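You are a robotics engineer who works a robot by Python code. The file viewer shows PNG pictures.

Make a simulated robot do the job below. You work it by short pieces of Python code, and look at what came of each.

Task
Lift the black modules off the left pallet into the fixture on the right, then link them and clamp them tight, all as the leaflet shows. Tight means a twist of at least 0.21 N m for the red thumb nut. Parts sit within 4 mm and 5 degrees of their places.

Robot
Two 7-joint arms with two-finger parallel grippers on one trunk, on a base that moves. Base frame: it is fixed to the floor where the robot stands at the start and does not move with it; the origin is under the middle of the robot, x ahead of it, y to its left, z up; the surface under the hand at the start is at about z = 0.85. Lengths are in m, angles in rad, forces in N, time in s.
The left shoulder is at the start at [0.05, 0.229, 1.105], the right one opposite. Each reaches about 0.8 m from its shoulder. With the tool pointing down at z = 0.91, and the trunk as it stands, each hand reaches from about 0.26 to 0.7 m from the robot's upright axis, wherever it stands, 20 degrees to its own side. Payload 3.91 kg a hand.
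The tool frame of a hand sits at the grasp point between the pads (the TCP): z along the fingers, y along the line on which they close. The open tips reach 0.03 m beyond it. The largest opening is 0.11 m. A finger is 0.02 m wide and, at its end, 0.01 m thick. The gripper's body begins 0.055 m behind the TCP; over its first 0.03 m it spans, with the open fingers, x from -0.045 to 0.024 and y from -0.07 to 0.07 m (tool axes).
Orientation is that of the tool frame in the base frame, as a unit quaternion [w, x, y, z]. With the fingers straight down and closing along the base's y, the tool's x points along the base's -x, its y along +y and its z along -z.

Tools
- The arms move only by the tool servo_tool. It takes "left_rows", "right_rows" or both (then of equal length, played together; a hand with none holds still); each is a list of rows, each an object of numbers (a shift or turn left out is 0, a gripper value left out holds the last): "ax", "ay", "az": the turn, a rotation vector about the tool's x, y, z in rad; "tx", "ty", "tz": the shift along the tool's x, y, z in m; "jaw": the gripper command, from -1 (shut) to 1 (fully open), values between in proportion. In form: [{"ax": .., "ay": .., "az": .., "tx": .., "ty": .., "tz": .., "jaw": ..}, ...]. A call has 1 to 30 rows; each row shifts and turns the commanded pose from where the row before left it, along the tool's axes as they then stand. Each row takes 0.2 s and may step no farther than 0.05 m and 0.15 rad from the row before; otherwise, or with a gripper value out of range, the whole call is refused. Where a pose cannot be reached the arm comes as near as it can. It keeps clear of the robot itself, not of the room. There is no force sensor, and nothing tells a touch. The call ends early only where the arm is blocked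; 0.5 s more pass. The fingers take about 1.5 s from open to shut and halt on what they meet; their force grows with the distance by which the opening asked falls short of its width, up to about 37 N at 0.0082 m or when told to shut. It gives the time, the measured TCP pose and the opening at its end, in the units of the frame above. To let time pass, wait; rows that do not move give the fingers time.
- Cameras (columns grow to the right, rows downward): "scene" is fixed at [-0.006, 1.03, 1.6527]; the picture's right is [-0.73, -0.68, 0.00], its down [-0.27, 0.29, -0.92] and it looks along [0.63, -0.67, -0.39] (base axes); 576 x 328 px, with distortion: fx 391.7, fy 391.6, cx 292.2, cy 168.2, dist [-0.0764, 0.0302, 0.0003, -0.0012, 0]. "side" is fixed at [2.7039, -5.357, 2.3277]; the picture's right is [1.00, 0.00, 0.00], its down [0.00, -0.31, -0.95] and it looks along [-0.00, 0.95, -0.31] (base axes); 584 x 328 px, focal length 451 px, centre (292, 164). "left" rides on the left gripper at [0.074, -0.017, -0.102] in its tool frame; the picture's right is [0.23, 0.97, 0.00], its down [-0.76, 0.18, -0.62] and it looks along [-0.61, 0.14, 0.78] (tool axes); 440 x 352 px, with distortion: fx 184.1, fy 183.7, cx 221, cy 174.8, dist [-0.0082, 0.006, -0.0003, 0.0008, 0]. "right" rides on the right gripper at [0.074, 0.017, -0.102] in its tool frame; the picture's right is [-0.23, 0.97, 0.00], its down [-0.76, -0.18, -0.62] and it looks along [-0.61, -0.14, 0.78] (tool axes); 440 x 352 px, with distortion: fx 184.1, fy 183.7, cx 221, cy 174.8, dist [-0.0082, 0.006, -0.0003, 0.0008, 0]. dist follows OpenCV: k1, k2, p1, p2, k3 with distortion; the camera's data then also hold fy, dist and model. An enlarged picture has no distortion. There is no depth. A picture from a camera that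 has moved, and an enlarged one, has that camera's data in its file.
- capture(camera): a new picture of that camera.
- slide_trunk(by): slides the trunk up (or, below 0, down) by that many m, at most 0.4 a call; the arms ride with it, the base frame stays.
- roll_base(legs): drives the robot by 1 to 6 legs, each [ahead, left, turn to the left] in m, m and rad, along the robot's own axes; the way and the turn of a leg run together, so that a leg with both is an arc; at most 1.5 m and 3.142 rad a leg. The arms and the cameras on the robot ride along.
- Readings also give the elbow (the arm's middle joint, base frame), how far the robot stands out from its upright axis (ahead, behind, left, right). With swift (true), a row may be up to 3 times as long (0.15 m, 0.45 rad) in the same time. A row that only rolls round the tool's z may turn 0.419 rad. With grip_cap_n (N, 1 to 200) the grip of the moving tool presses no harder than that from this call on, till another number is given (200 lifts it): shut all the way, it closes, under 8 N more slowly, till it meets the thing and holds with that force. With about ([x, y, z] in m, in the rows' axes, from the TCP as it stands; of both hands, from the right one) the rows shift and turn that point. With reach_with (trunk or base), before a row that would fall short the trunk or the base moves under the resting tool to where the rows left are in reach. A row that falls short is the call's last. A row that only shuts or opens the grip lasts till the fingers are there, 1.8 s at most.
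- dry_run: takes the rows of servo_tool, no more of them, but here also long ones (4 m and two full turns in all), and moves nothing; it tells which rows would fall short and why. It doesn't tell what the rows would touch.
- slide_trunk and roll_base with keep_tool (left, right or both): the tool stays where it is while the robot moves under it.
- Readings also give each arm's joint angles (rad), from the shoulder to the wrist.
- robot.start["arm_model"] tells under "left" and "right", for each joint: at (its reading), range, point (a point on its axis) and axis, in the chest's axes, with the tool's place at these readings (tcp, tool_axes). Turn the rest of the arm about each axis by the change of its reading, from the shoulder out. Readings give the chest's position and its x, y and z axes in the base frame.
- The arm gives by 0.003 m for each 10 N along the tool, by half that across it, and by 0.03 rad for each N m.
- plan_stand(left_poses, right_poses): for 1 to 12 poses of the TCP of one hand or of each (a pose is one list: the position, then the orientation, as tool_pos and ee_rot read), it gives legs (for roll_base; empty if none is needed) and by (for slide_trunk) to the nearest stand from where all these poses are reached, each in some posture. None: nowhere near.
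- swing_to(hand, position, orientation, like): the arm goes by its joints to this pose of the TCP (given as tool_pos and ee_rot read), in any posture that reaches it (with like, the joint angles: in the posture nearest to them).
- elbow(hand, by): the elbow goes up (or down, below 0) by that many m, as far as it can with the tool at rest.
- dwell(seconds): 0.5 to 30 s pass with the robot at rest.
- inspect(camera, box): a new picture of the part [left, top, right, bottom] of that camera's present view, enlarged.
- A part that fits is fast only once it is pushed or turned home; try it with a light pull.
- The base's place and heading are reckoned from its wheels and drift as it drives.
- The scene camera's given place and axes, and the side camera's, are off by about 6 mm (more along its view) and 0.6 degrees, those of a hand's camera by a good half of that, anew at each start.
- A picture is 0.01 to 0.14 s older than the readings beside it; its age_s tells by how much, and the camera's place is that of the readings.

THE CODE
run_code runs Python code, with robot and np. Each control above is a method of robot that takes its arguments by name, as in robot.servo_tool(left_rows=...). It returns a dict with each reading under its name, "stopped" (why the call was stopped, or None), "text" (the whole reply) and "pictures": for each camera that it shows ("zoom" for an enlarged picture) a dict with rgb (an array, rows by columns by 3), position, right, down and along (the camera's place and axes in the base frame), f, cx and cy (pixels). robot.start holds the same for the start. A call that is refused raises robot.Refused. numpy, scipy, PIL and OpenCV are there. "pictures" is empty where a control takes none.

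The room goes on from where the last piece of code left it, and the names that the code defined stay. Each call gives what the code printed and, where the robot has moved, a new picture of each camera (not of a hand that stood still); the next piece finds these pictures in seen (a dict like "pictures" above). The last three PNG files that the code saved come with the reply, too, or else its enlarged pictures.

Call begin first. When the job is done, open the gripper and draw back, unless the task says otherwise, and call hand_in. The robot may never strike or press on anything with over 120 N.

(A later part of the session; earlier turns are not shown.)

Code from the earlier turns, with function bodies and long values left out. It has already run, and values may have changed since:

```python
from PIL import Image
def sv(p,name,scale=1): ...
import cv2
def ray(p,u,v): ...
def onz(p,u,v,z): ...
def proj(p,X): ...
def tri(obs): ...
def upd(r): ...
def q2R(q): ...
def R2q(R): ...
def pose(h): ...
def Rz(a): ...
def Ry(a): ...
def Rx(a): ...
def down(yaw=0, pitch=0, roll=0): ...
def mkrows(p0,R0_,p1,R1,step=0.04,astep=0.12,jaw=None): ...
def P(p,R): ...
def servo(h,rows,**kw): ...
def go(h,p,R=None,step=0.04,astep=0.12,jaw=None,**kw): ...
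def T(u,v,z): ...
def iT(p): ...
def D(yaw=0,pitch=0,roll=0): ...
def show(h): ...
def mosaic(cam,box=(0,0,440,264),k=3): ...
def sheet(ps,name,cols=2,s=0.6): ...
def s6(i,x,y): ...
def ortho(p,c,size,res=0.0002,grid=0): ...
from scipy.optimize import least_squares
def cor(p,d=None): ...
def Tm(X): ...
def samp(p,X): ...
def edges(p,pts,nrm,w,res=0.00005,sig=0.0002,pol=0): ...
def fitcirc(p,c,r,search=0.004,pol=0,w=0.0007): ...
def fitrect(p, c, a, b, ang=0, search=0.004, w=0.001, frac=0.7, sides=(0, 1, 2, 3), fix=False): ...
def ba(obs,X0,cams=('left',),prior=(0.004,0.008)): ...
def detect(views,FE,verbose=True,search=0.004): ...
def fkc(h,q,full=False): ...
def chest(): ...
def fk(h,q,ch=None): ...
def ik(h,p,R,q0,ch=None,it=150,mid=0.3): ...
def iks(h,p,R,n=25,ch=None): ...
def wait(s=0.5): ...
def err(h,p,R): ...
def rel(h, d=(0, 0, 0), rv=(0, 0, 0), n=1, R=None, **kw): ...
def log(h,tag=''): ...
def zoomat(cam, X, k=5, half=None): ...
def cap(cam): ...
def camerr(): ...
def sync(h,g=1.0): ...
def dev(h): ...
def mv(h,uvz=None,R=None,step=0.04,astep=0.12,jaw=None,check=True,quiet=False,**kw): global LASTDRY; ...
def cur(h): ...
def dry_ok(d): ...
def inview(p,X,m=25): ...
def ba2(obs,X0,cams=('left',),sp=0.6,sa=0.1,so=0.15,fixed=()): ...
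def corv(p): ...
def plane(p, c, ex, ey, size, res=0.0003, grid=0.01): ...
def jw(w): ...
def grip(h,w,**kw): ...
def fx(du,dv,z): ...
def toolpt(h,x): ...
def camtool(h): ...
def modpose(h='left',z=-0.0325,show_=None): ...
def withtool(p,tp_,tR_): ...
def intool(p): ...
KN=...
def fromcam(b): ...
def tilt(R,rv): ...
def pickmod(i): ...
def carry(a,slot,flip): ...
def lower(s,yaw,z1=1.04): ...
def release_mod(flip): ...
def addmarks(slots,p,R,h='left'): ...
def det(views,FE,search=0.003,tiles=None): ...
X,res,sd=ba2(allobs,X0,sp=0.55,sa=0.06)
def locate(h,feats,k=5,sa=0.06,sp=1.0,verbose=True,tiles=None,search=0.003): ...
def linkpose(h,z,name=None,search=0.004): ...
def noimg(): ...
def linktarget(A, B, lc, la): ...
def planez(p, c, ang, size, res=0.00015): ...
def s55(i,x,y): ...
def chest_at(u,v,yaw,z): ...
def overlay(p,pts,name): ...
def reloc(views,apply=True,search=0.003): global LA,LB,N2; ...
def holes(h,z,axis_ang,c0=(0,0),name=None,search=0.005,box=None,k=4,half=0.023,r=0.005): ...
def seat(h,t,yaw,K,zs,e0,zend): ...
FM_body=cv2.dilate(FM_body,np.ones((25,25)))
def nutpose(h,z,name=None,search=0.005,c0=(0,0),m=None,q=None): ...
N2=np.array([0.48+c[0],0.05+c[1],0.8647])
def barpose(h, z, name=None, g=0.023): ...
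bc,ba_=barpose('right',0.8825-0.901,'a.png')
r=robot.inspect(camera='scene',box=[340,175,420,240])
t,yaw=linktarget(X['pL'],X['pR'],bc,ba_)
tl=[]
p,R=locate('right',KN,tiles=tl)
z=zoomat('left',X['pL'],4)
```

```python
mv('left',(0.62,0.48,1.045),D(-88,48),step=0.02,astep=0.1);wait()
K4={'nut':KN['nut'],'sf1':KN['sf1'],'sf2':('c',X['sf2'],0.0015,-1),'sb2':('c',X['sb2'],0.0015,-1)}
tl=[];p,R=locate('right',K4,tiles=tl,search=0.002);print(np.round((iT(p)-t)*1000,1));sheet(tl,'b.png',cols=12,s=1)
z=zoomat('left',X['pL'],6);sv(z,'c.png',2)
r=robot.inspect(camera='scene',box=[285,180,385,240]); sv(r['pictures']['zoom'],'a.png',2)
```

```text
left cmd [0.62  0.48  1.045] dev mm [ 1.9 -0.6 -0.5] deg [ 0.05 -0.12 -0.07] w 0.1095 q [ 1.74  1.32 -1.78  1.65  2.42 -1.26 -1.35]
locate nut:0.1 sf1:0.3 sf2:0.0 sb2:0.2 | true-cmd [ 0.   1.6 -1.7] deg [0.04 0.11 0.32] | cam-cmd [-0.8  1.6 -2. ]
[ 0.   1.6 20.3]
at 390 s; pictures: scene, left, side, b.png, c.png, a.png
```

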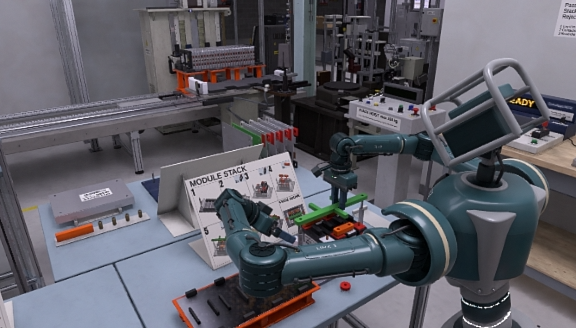

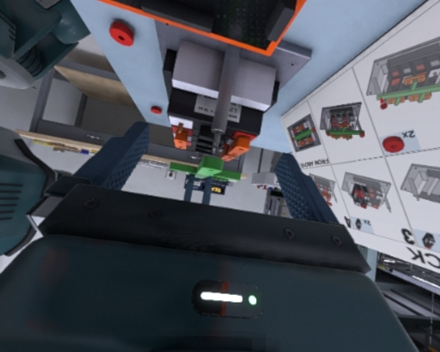

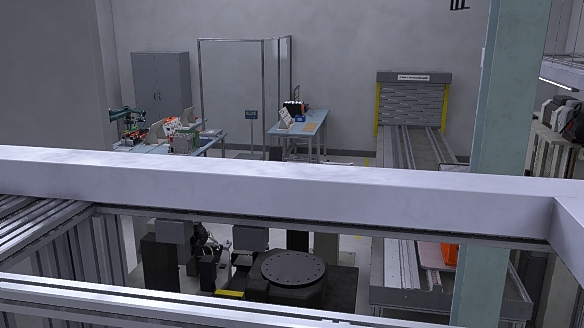

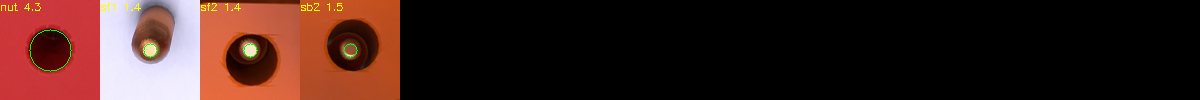

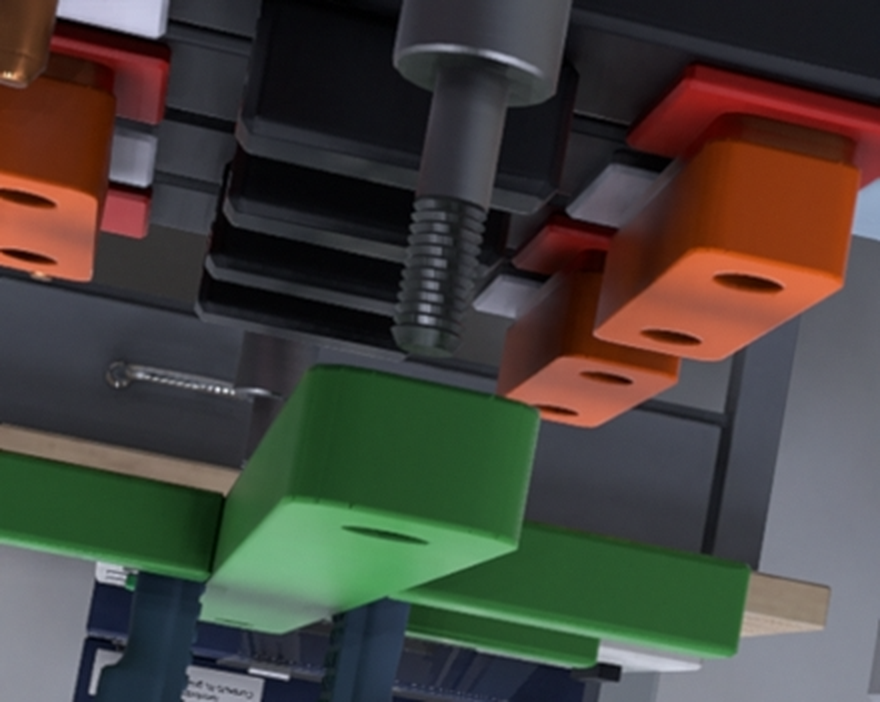

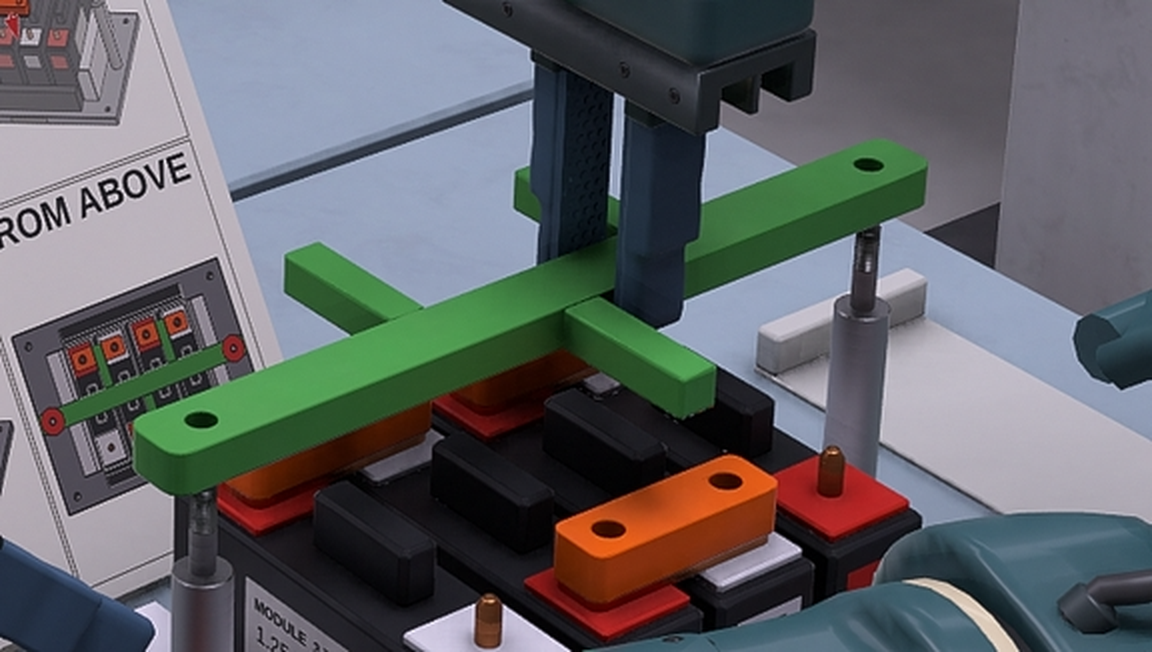

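```python
def barerr():
    p,R=locate('right',K4,search=0.002,verbose=False);A=R@D(0).T
    hs=[iT(p+A@Tm(bc+Rz(ba_)@[s*0.1317,0,-0.014])) for s in(-1,1)]
    eL,eR=hs[0]-X['pL'],hs[1]-X['pR']
    print('hole-post L',np.round(eL*1000,1),'R',np.round(eR*1000,1),'| z cmd',round(cur('right')[2],4),'true',round(iT(p)[2],4))
    return eL,eR
def barfix(eL,eR,z,g=0.8):
    global yb
    dy=np.degrees((eR[0]-eL[0])/0.2634);yb-=g*dy;c=cur('right')-g*(eL+eR)/2
    mv('right',(c[0],c[1],z),D(yb),step=0.003,quiet=True)
yb=yaw
eL,eR=barerr();barfix(eL,eR,1.0515,1.0);eL,eR=barerr()
for i in range(3):
    if max(np.linalg.norm(eL[:2]),np.linalg.norm(eR[:2]))<0.0006: break
    barfix(eL,eR,1.0515,0.6);eL,eR=barerr()
z=zoomat('left',X['pL'],6);sv(z,'c.png',1.5)
```

```text
hole-post L [-0.9  1.6  6.4] R [0.5 1.6 6.3] | z cmd 1.0552 true 1.0535
hole-post L [-0.   0.7  3.4] R [-0.9  0.7  3.2] | z cmd 1.0515 true 1.0505
hole-post L [ 0.5 -0.7  2.3] R [-0.6 -0.7  2.8] | z cmd 1.0515 true 1.0498
hole-post L [-0.7 -0.8  2.2] R [ 0.6 -0.9  2.8] | z cmd 1.0515 true 1.0497
hole-post L [ 0.7 -0.8  1. ] R [-0.  -0.9  2.3] | z cmd 1.0515 true 1.0489
at 392 s; pictures: scene, right, side, c.png
```

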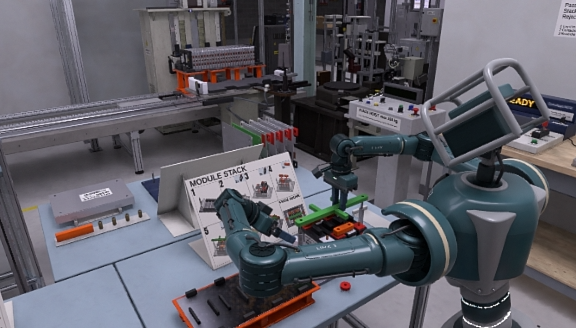

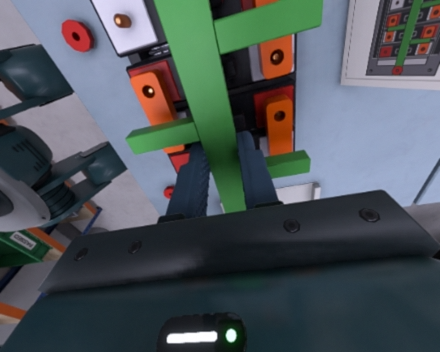

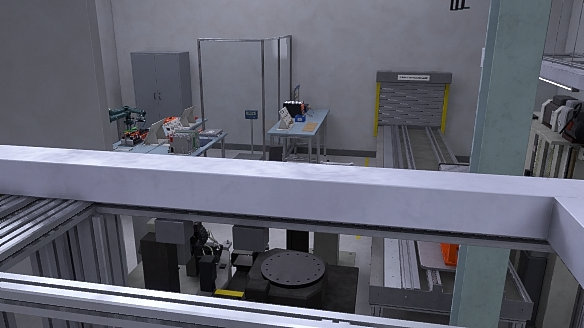

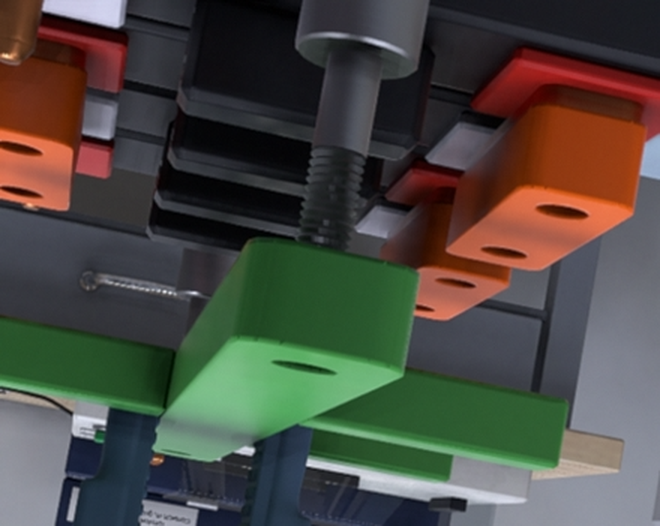

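```python
barfix(eL,eR,1.047,0.4);eL,eR=barerr()
for z in(1.043,1.038,1.032,1.026):
    if (eL[2]+eR[2])/2-(cur('right')[2]-1.0472)>0.0015: print('held up');break
    barfix(eL,eR,z,0.3);eL,eR=barerr()
z=zoomat('left',X['pL'],6);sv(z,'c.png',1.5)
r=robot.inspect(camera='scene',box=[285,180,385,240]); sv(r['pictures']['zoom'],'a.png',2)
```

```text
hole-post L [ 0.7  0.5 -2.4] R [-0.1  0.5 -1.6] | z cmd 1.047 true 1.0452
hole-post L [ 0.3 -0.  -6.7] R [-0.5 -0.1 -5.5] | z cmd 1.043 true 1.0412
hole-post L [  0.5  -0.2 -11.2] R [ -0.4  -0.3 -10. ] | z cmd 1.038 true 1.0367
hole-post L [ -0.3  -0.5 -18.3] R [  0.8  -0.5 -16.3] | z cmd 1.032 true 1.0301
hole-post L [ -0.6   0.3 -24.1] R [ -0.7   0.3 -23. ] | z cmd 1.026 true 1.0237
at 396 s; pictures: scene, right, side, c.png, a.png
```

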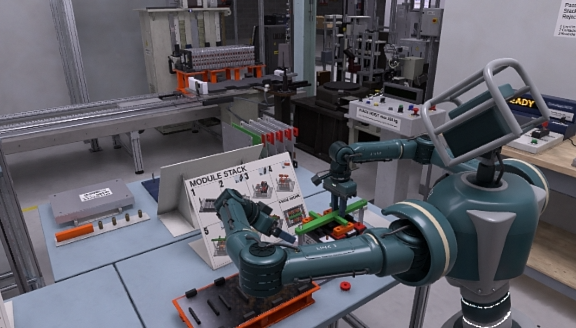

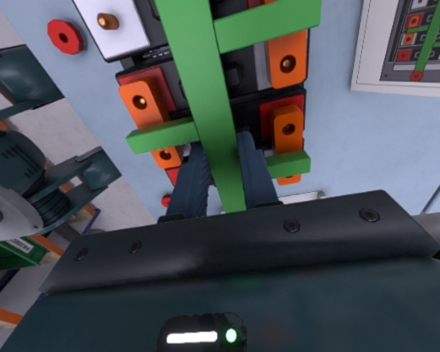

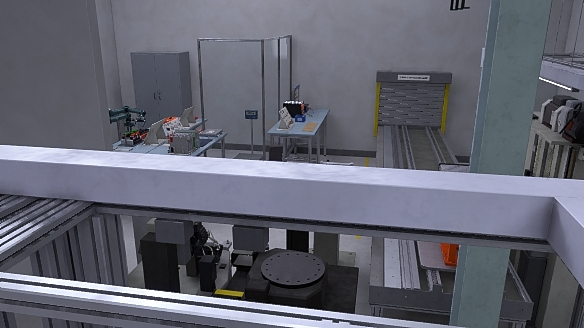

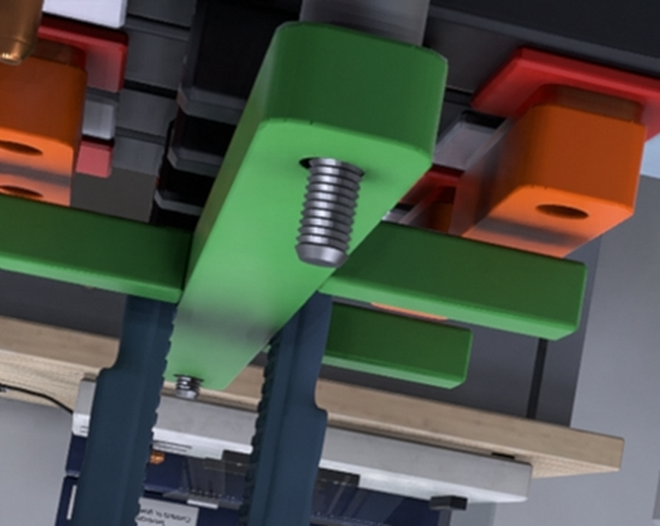

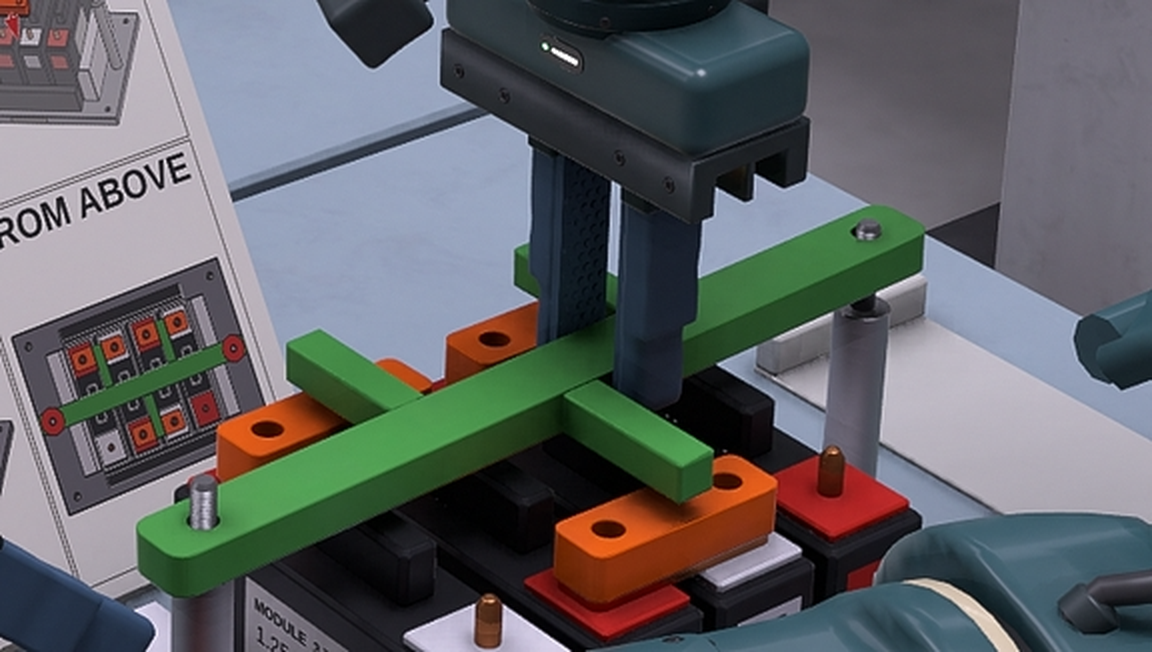

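```python
ims=[]
for z in(1.023,1.020,1.0175):
    c=cur('right');mv('right',(c[0],c[1],z),step=0.0015,quiet=True);eL,eR=barerr()
    ims.append(robot.inspect(camera='scene',box=[290,190,375,238])['pictures']['zoom']['rgb'])
sheet(ims,'a.png',cols=1,s=1.5)
```

```text
hole-post L [ -0.6   0.2 -25.9] R [  0.1   0.1 -26.2] | z cmd 1.023 true 1.0211
hole-post L [ -0.5   0.4 -26.5] R [  0.4   0.4 -28.6] | z cmd 1.02 true 1.0194
hole-post L [ -0.5   0.6 -28.3] R [ -0.1   0.6 -31. ] | z cmd 1.0175 true 1.0173
at 398 s; pictures: scene, right, side, a.png
```

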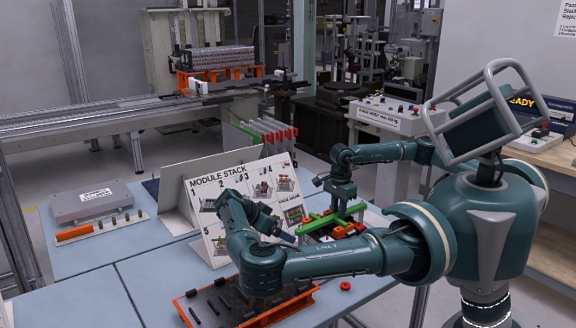

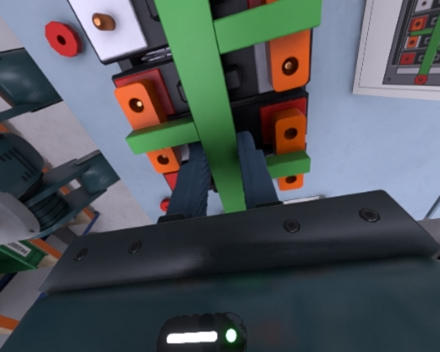

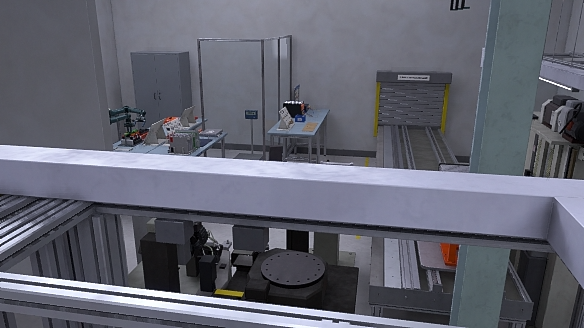

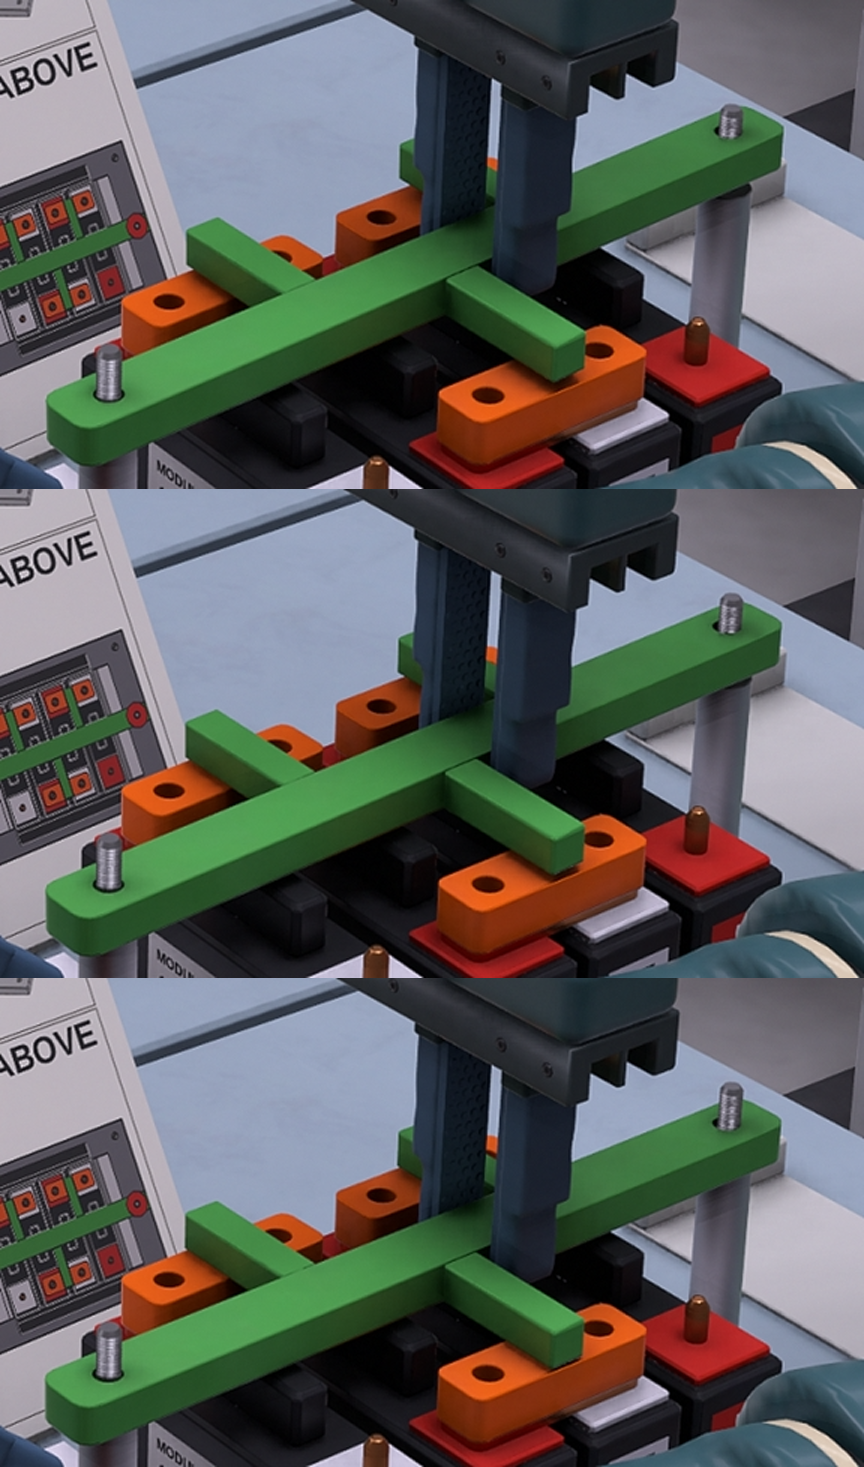

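```python
grip('right',0.036);wait(1)
c=cur('right');mv('right',(c[0],c[1],1.045),step=0.012,quiet=True);mv('right',(c[0],c[1],1.10),step=0.03)
r=robot.inspect(camera='scene',box=[290,190,375,238]);sv(r['pictures']['zoom'],'a.png',2)
z=zoomat('left',X['pL']-[0,0,0.012],6);sv(z,'c.png',1.5)
mv('right',(0.53,0.16,1.06),D(0,25),jaw=1);wait()
m=mosaic('right',box=(100,60,400,220),k=4);sv(m,'b.png')
```

```text
right width 0.0365
right cmd [0.6314 0.2245 1.1   ] dev mm [-2.5 -0.9 -4.3] deg [-0.   -0.    0.14] w 0.0365 q [ 1.75  0.05 -1.45  1.32 -1.43  1.74 -0.3 ]
right cmd [0.53 0.16 1.06] dev mm [-0.9  1.2 -0.5] deg [-0.14  0.07  0.38] w 0.1101 q [ 1.79  0.32 -1.55  2.18 -1.77  1.64 -1.32]
at 406 s; pictures: scene, right, side, a.png, c.png, b.png
```

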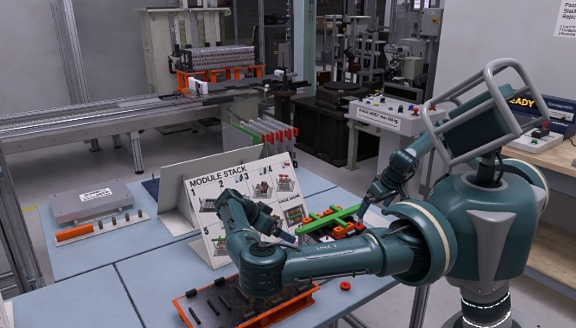

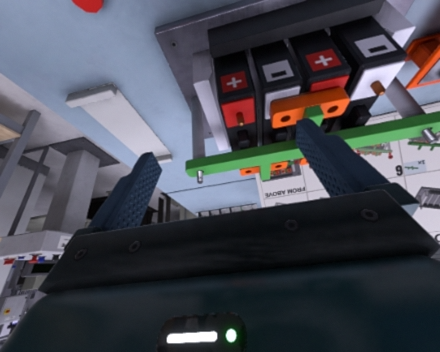

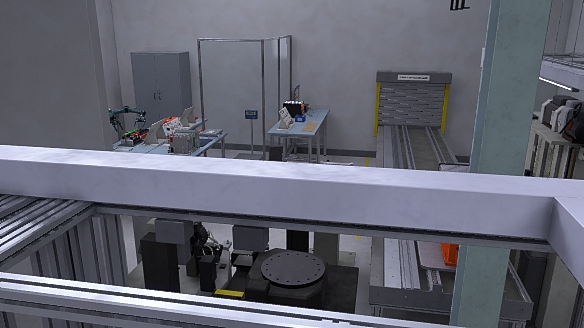

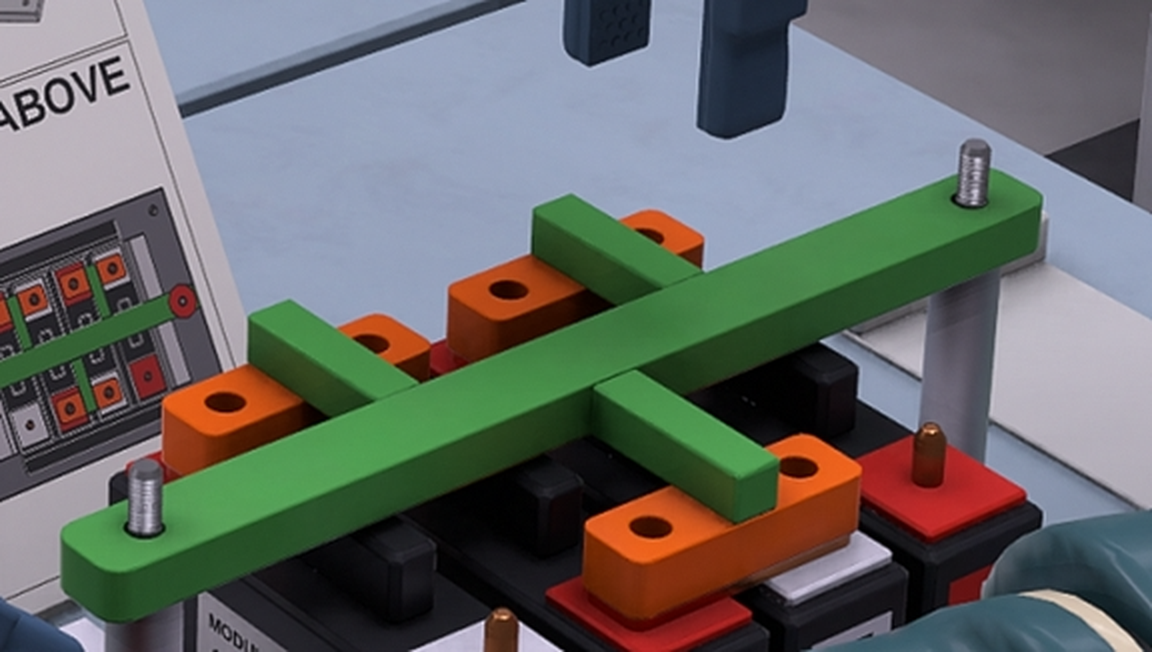

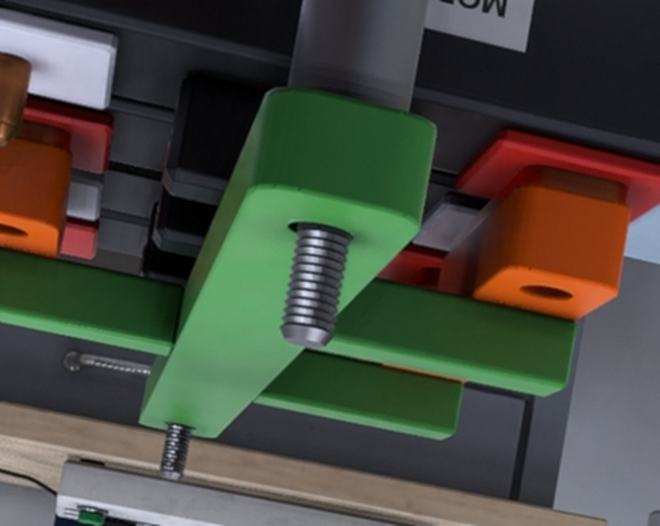

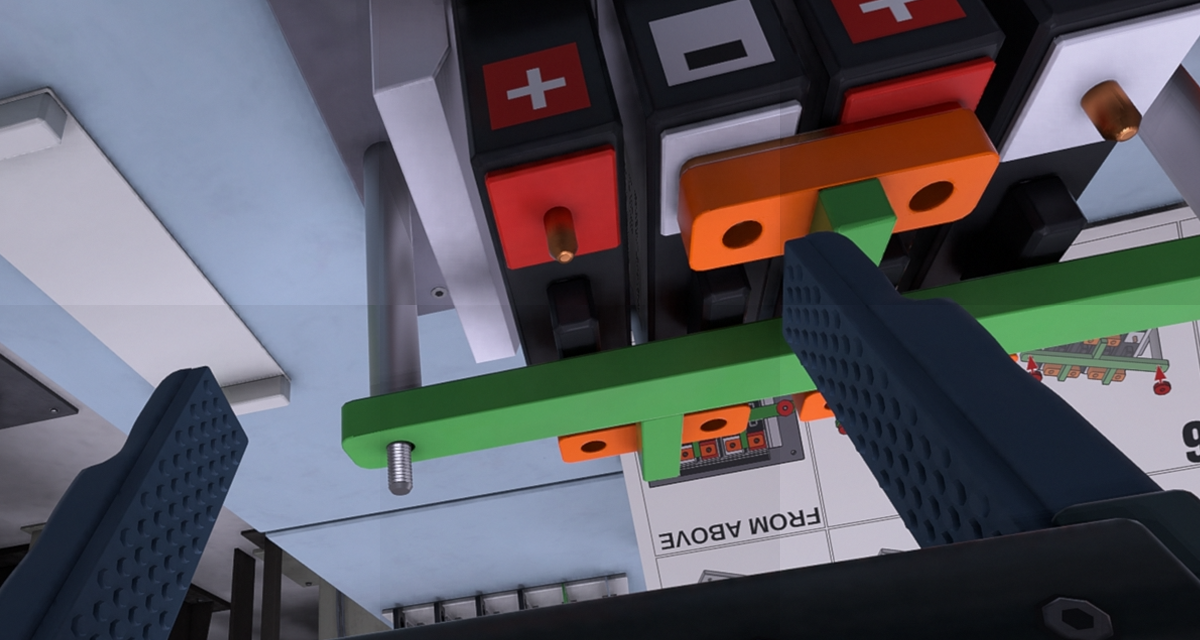

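```python
mv('left',(0.60,0.54,1.06),D(-60,10),step=0.03)
mv('left',(0.50,0.55,1.05),D(-20))
mv('right',(0.48,0.06,1.02),D(0),jaw=jw(0.05))
mv('right',(N2[0],N2[1],0.92),D(0),step=0.03);wait()
c,ang,ap=nutpose('right',0.8647-0.919)
mv('right',cur('right')*[1,1,0]+np.array([c[0],c[1],0])*0.8+[0,0,0.883],D(ang),step=0.012);wait()
c,ang2,ap=nutpose('right',-0.0172)
for i in range(3):
    if abs(c[0])<0.0007: break
    mv('right',cur('right')+np.array([c[0],c[1],0])*0.7,quiet=True);c,ang2,ap=nutpose('right',-0.0172)
grip('right',0);wait()
mv('right',cur('right')+[0,0,0.04],step=0.012)
nc,ang2,ap=nutpose('right',-0.0172)
mv('right',(0.50,0.05,1.075),D(0))
mv('right',(X['pR'][0],X['pR'][1],1.075),D(0),step=0.03);wait()
tl=[];p,R=locate('right',KN,tiles=tl)
sheet(tl,'b.png',cols=12,s=1);sv(mosaic('right',box=(100,0,340,220),k=4),'a.png')
```

```text
left cmd [0.6  0.54 1.06] dev mm [ 1.5 -1.7  0.5] deg [ 0.04 -0.   -0.14] w 0.1095 q [ 1.93  1.34 -1.77  1.86  1.78 -1.54 -0.51]
left cmd [0.5  0.55 1.05] dev mm [ 1.7 -1.8  0.8] deg [-0.   -0.    0.13] w 0.1095 q [ 1.91  1.55 -1.68  2.19  1.71 -1.76  0.33]
right cmd [0.48 0.06 1.02] dev mm [-0.9  1.8 -0.8] deg [-0.02  0.23  0.19] w 0.0505 q [ 1.65  0.69 -1.5   2.29 -1.44  1.62 -1.57]
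right cmd [0.4823 0.0502 0.92  ] dev mm [-2.   0.5 -1.4] deg [-0.13  0.22  0.19] w 0.0505 q [ 1.47  0.73 -1.7   2.29 -1.74  1.48 -1.6 ]
nut hole [ -3.    1.2 -54.3] r 4.34 res 0.0 | outline shift [-0.1  0. ] apothem 15.13 flat ang -0.6 inl 0.93
right cmd [0.4799 0.0512 0.883 ] dev mm [-0.8  0.5 -1.7] deg [-0.14  0.33  0.31] w 0.0505 q [ 1.4   0.71 -1.75  2.26 -1.86  1.43 -1.58]
nut hole [ -0.8  -0.4 -17.2] r 4.36 res 0.01 | outline shift [-0.  0.] apothem 15.23 flat ang -0.1 inl 0.73
nut hole [ -0.5   0.6 -17.2] r 4.36 res 0.04 | outline shift [-0.  0.] apothem 15.23 flat ang 0.1 inl 0.73
right width 0.0307
right cmd [0.4793 0.0509 0.923 ] dev mm [-1.5 -1.8 -0.3] deg [-0.14  0.33  0.31] w 0.0307 q [ 1.47  0.74 -1.68  2.3  -1.74  1.49 -1.58]
nut hole [ -0.3   0.4 -17.2] r 4.38 res 0.05 | outline shift [-0.1 -0. ] apothem 15.31 flat ang 0.1 inl 0.7
right cmd [0.5   0.05  1.075] dev mm [-1.6 -1.8 -0.9] deg [-0.01  0.11  0.07] w 0.0307 q [ 1.75  0.72 -1.42  2.2  -1.3   1.71 -1.66]
right cmd [0.6316 0.1157 1.075 ] dev mm [-0.4 -0.9 -2.7] deg [-0.12  0.1   0.19] w 0.0307 q [ 1.73  0.39 -1.49  1.59 -1.42  1.71 -1.94]
locate FR:0.1 sf4:0.1 | true-cmd [ 1.  -0.6 -1.8] deg [-0.05 -0.04  0.23] | cam-cmd [-0.  -0.9 -2.1]
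at 420 s; pictures: scene, right, left, side, b.png, a.png
```

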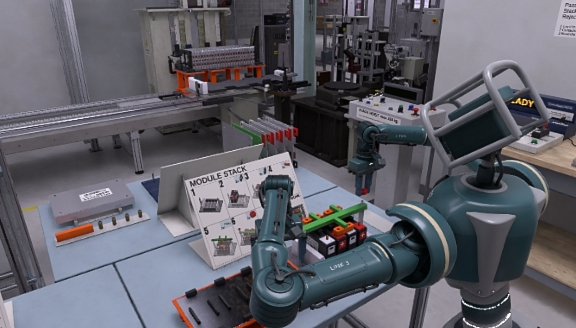

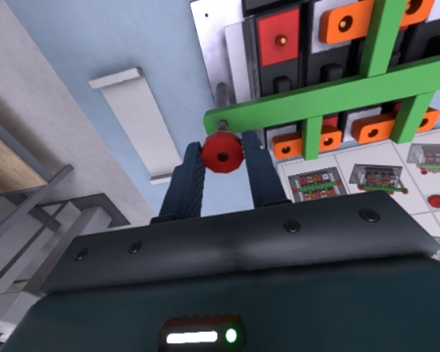

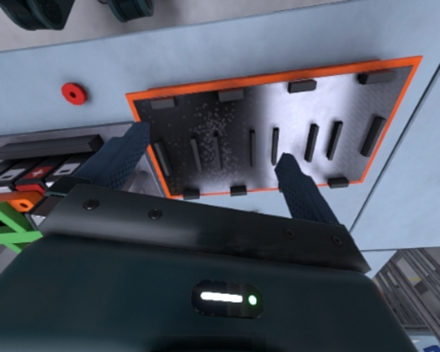

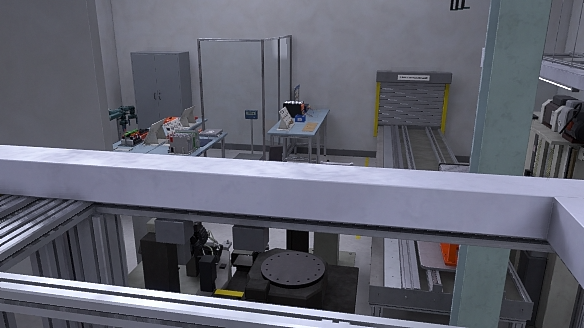

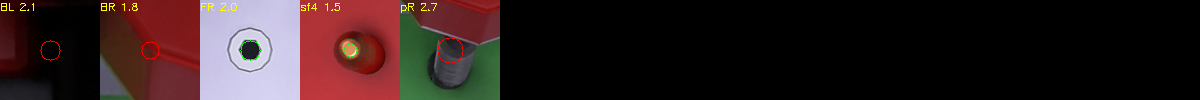

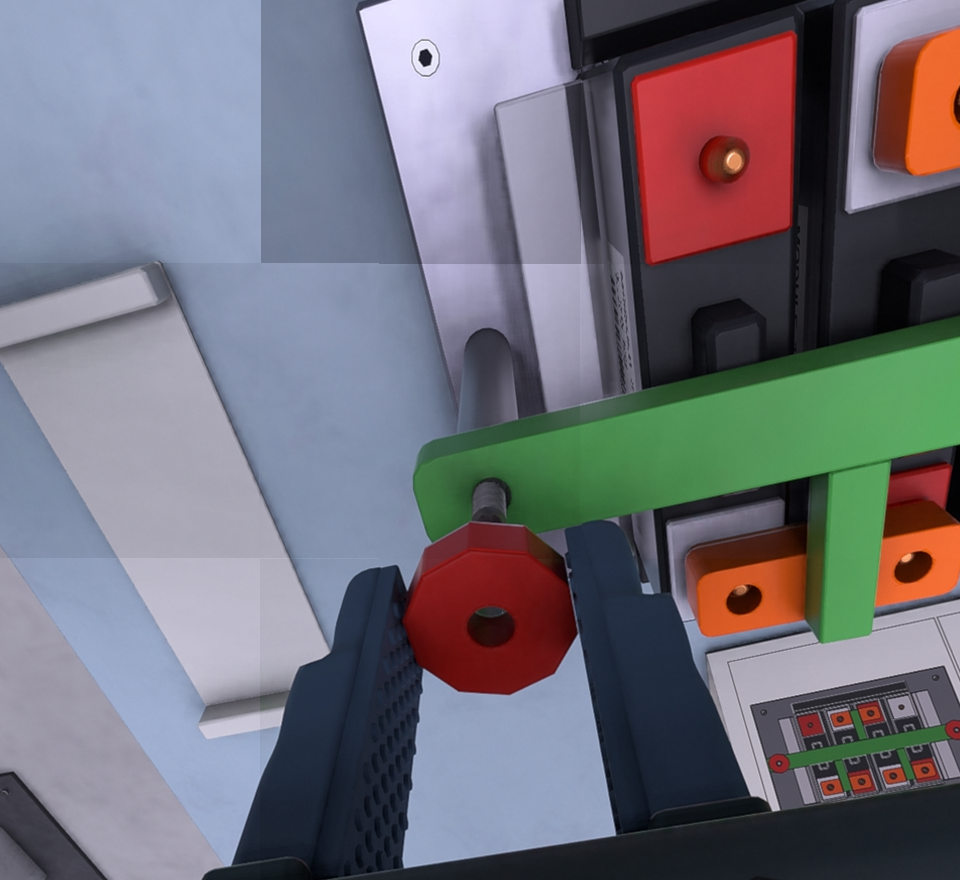

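```python
K5={'FR':KN['FR'],'sf4':('c',X['sf4'],0.0015,-1),'sf3':('c',X['sf3'],0.0015,-1)}
NUTC={'right':np.array([nc[0],nc[1],-0.0170])}
def nuterr(h,post,K,v=False):
    p,R=locate(h,K,search=0.002,verbose=v);A=R@D(0).T
    e=iT(p+A@Tm(NUTC[h]+[0,0,-0.016]))-X[post]
    print('nut bottom - post tip',np.round(e*1000,1),'| z cmd',round(cur(h)[2],4),'true',round(iT(p)[2],4),'tilt',np.round(np.degrees(iT(np.cross([0,0,-1],R[:,2]))[:2]),2));return e
def scz(box,k=1.0):
    im=robot.inspect(camera='scene',box=box)['pictures']['zoom']['rgb'];return cv2.resize(im,None,fx=k,fy=k,interpolation=cv2.INTER_CUBIC)
c=cur('right');mv('right',(c[0]-0.0004,c[1]+0.0002,1.053),step=0.008);wait()
e=nuterr('right','pR',K5,True)
for i in range(4):
    if np.linalg.norm(e[:2])<0.0005: break
    mv('right',cur('right')-0.7*e*[1,1,0],quiet=True);e=nuterr('right','pR',K5)
Image.fromarray(scz([343,185,383,215],1.5)).save('a.png')
```

```text
right cmd [0.6312 0.1159 1.053 ] dev mm [-0.3  1.  -2.3] deg [-0.11 -0.01  0.19] w 0.0307 q [ 1.7   0.39 -1.51  1.61 -1.45  1.67 -1.94]
locate FR:0.1 sf4:0.1 sf3:0.2 | true-cmd [ 1.8  0.7 -1.5] deg [-0.17 -0.01  0.26] | cam-cmd [ 1.4 -0.1 -2.6]
nut bottom - post tip [1.1 1.2 3.9] | z cmd 1.053 true 1.0515 tilt [-0.17 -0.01]
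nut bottom - post tip [0.5 0.4 3.7] | z cmd 1.053 true 1.0513 tilt [-0.21 -0.03]
nut bottom - post tip [-0.3 -0.6  3.9] | z cmd 1.053 true 1.0516 tilt [-0.16 -0.11]
nut bottom - post tip [-0.3 -0.6  3.9] | z cmd 1.053 true 1.0515 tilt [-0.17 -0.09]
nut bottom - post tip [-0.6  0.8  4.5] | z cmd 1.053 true 1.0522 tilt [-0.11 -0.07]
at 423 s; pictures: scene, right, side, a.png
```

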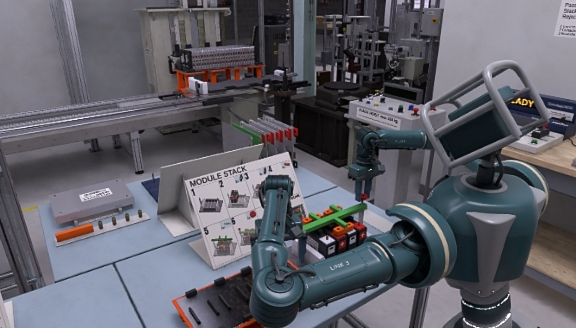

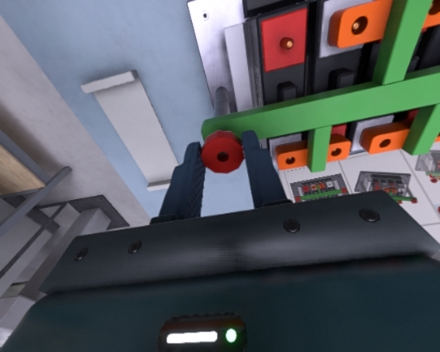

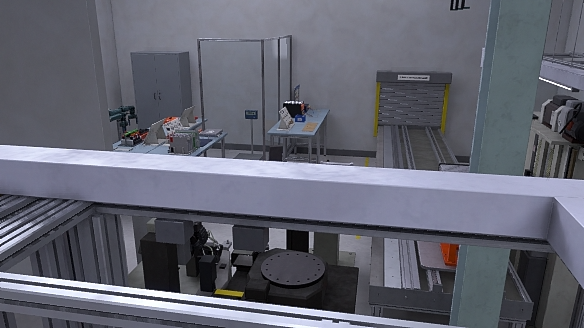

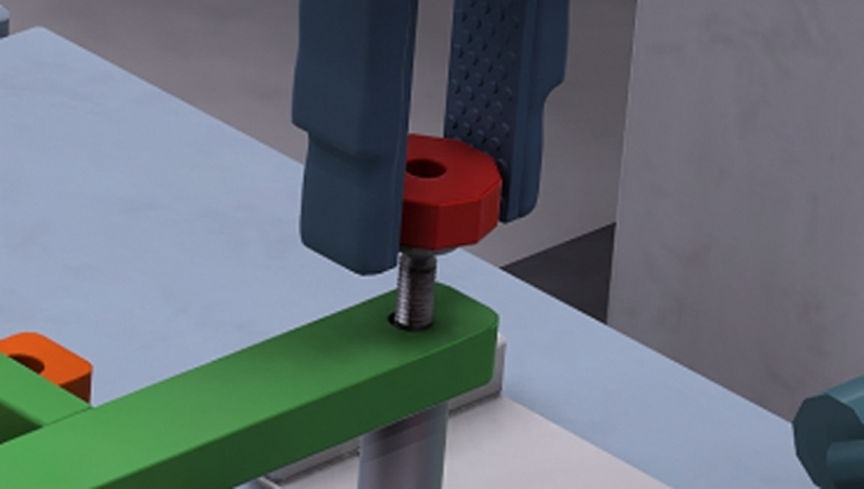

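```python
for z in(1.0505,1.048,1.046,1.044,1.042):
    c=cur('right')-0.35*e;mv('right',(c[0],c[1],z),quiet=True);e=nuterr('right','pR',K5)
    if e[2]-(z-1.0477)>0.0012: print('held up');break
Image.fromarray(scz([343,185,383,215],1.5)).save('a.png')
nutpose('right',-0.017,'b.png')
```

```text
nut bottom - post tip [-0.6  0.   1.2] | z cmd 1.0505 true 1.0489 tilt [-0.2  -0.06]
nut bottom - post tip [-0.7  0.2 -1.2] | z cmd 1.048 true 1.0465 tilt [-0.18 -0.04]
nut bottom - post tip [-0.2  0.7 -3.4] | z cmd 1.046 true 1.0443 tilt [-0.13 -0.01]
nut bottom - post tip [-0.3  0.7 -4.5] | z cmd 1.044 true 1.0431 tilt [-0.14 -0.07]
nut bottom - post tip [-0.2  0.8 -7.6] | z cmd 1.042 true 1.0401 tilt [-0.19 -0.03]
nut hole [ -0.3   0.4 -17. ] r 4.34 res 0.01 | outline shift [-0.1 -0. ] apothem 15.23 flat ang 0.1 inl 0.71
at 425 s; pictures: scene, right, side, a.png, b.png
```

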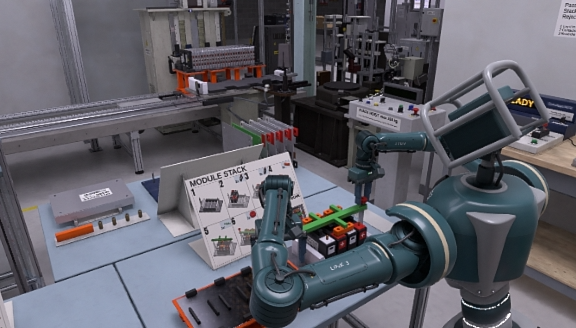

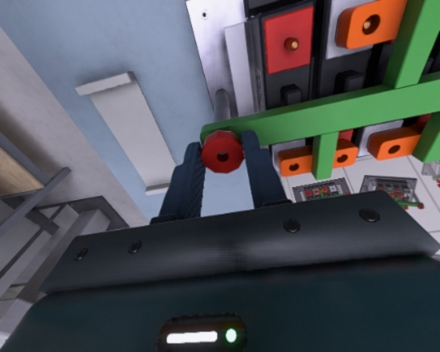

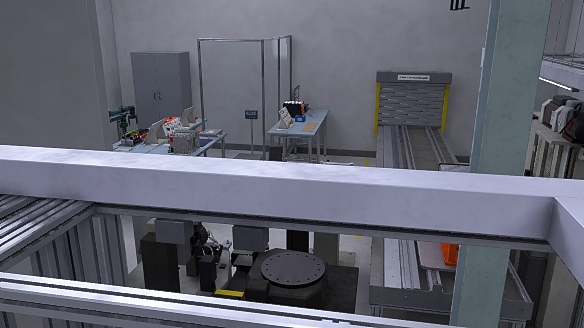

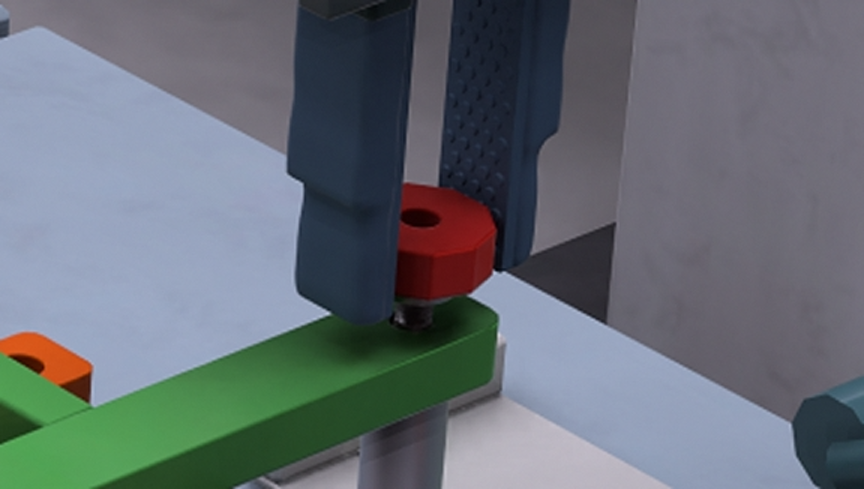

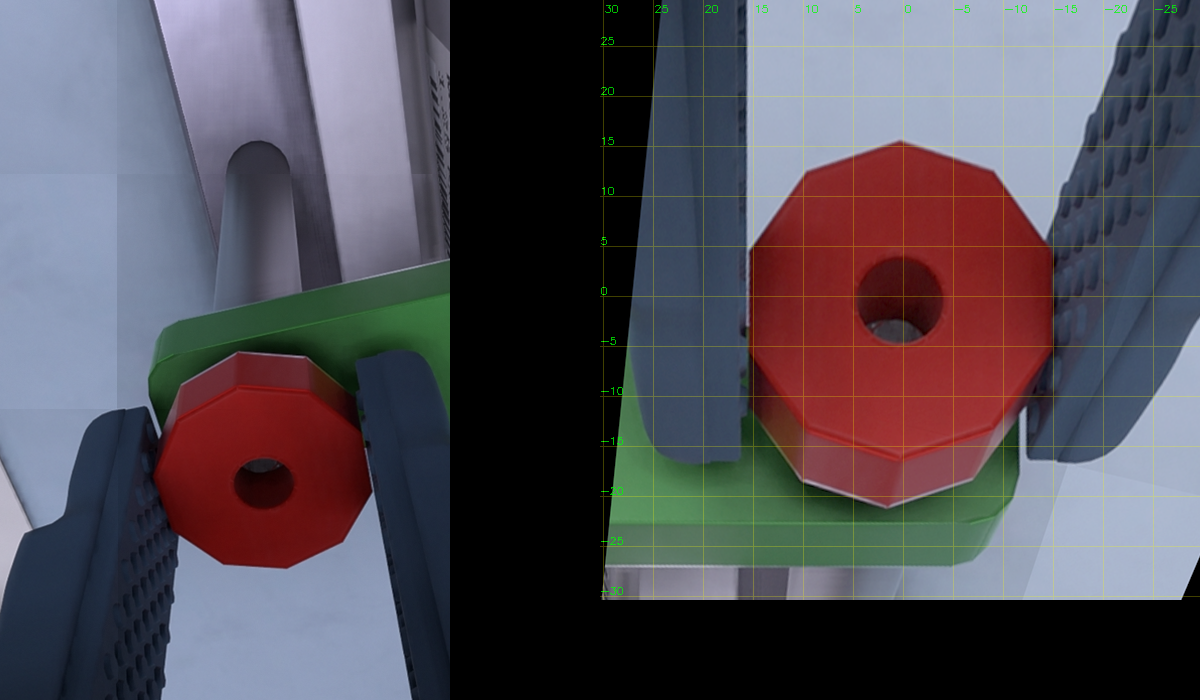

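```python
for z in(1.0405,1.039,1.0375,1.036,1.0345,1.033):
    c=cur('right')-0.3*e;mv('right',(c[0],c[1],z),quiet=True);e=nuterr('right','pR',K5)
    if e[2]-(z-1.0477)>0.0008: print('held up');break
Image.fromarray(scz([343,185,383,215],1.5)).save('a.png')
nutpose('right',-0.017,'b.png')
```

```text
nut bottom - post tip [ 0.5  0.  -8.6] | z cmd 1.0405 true 1.0391 tilt [-0.15 -0.06]
nut bottom - post tip [-0.  -0.4 -9.7] | z cmd 1.039 true 1.038 tilt [-0.07 -0.05]
nut bottom - post tip [  0.    0.2 -11.7] | z cmd 1.0375 true 1.036 tilt [-0.03  0.18]
nut bottom - post tip [  0.1  -0.  -11.2] | z cmd 1.036 true 1.0365 tilt [-0.04  0.13]
nut bottom - post tip [  0.    0.  -11.2] | z cmd 1.0345 true 1.0365 tilt [-0.04  0.13]
held up
nut hole [ -0.4   0.4 -17. ] r 4.34 res 0.0 | outline shift [-0.1 -0. ] apothem 15.21 flat ang 0.0 inl 0.7
at 428 s; pictures: scene, right, side, a.png, b.png
```

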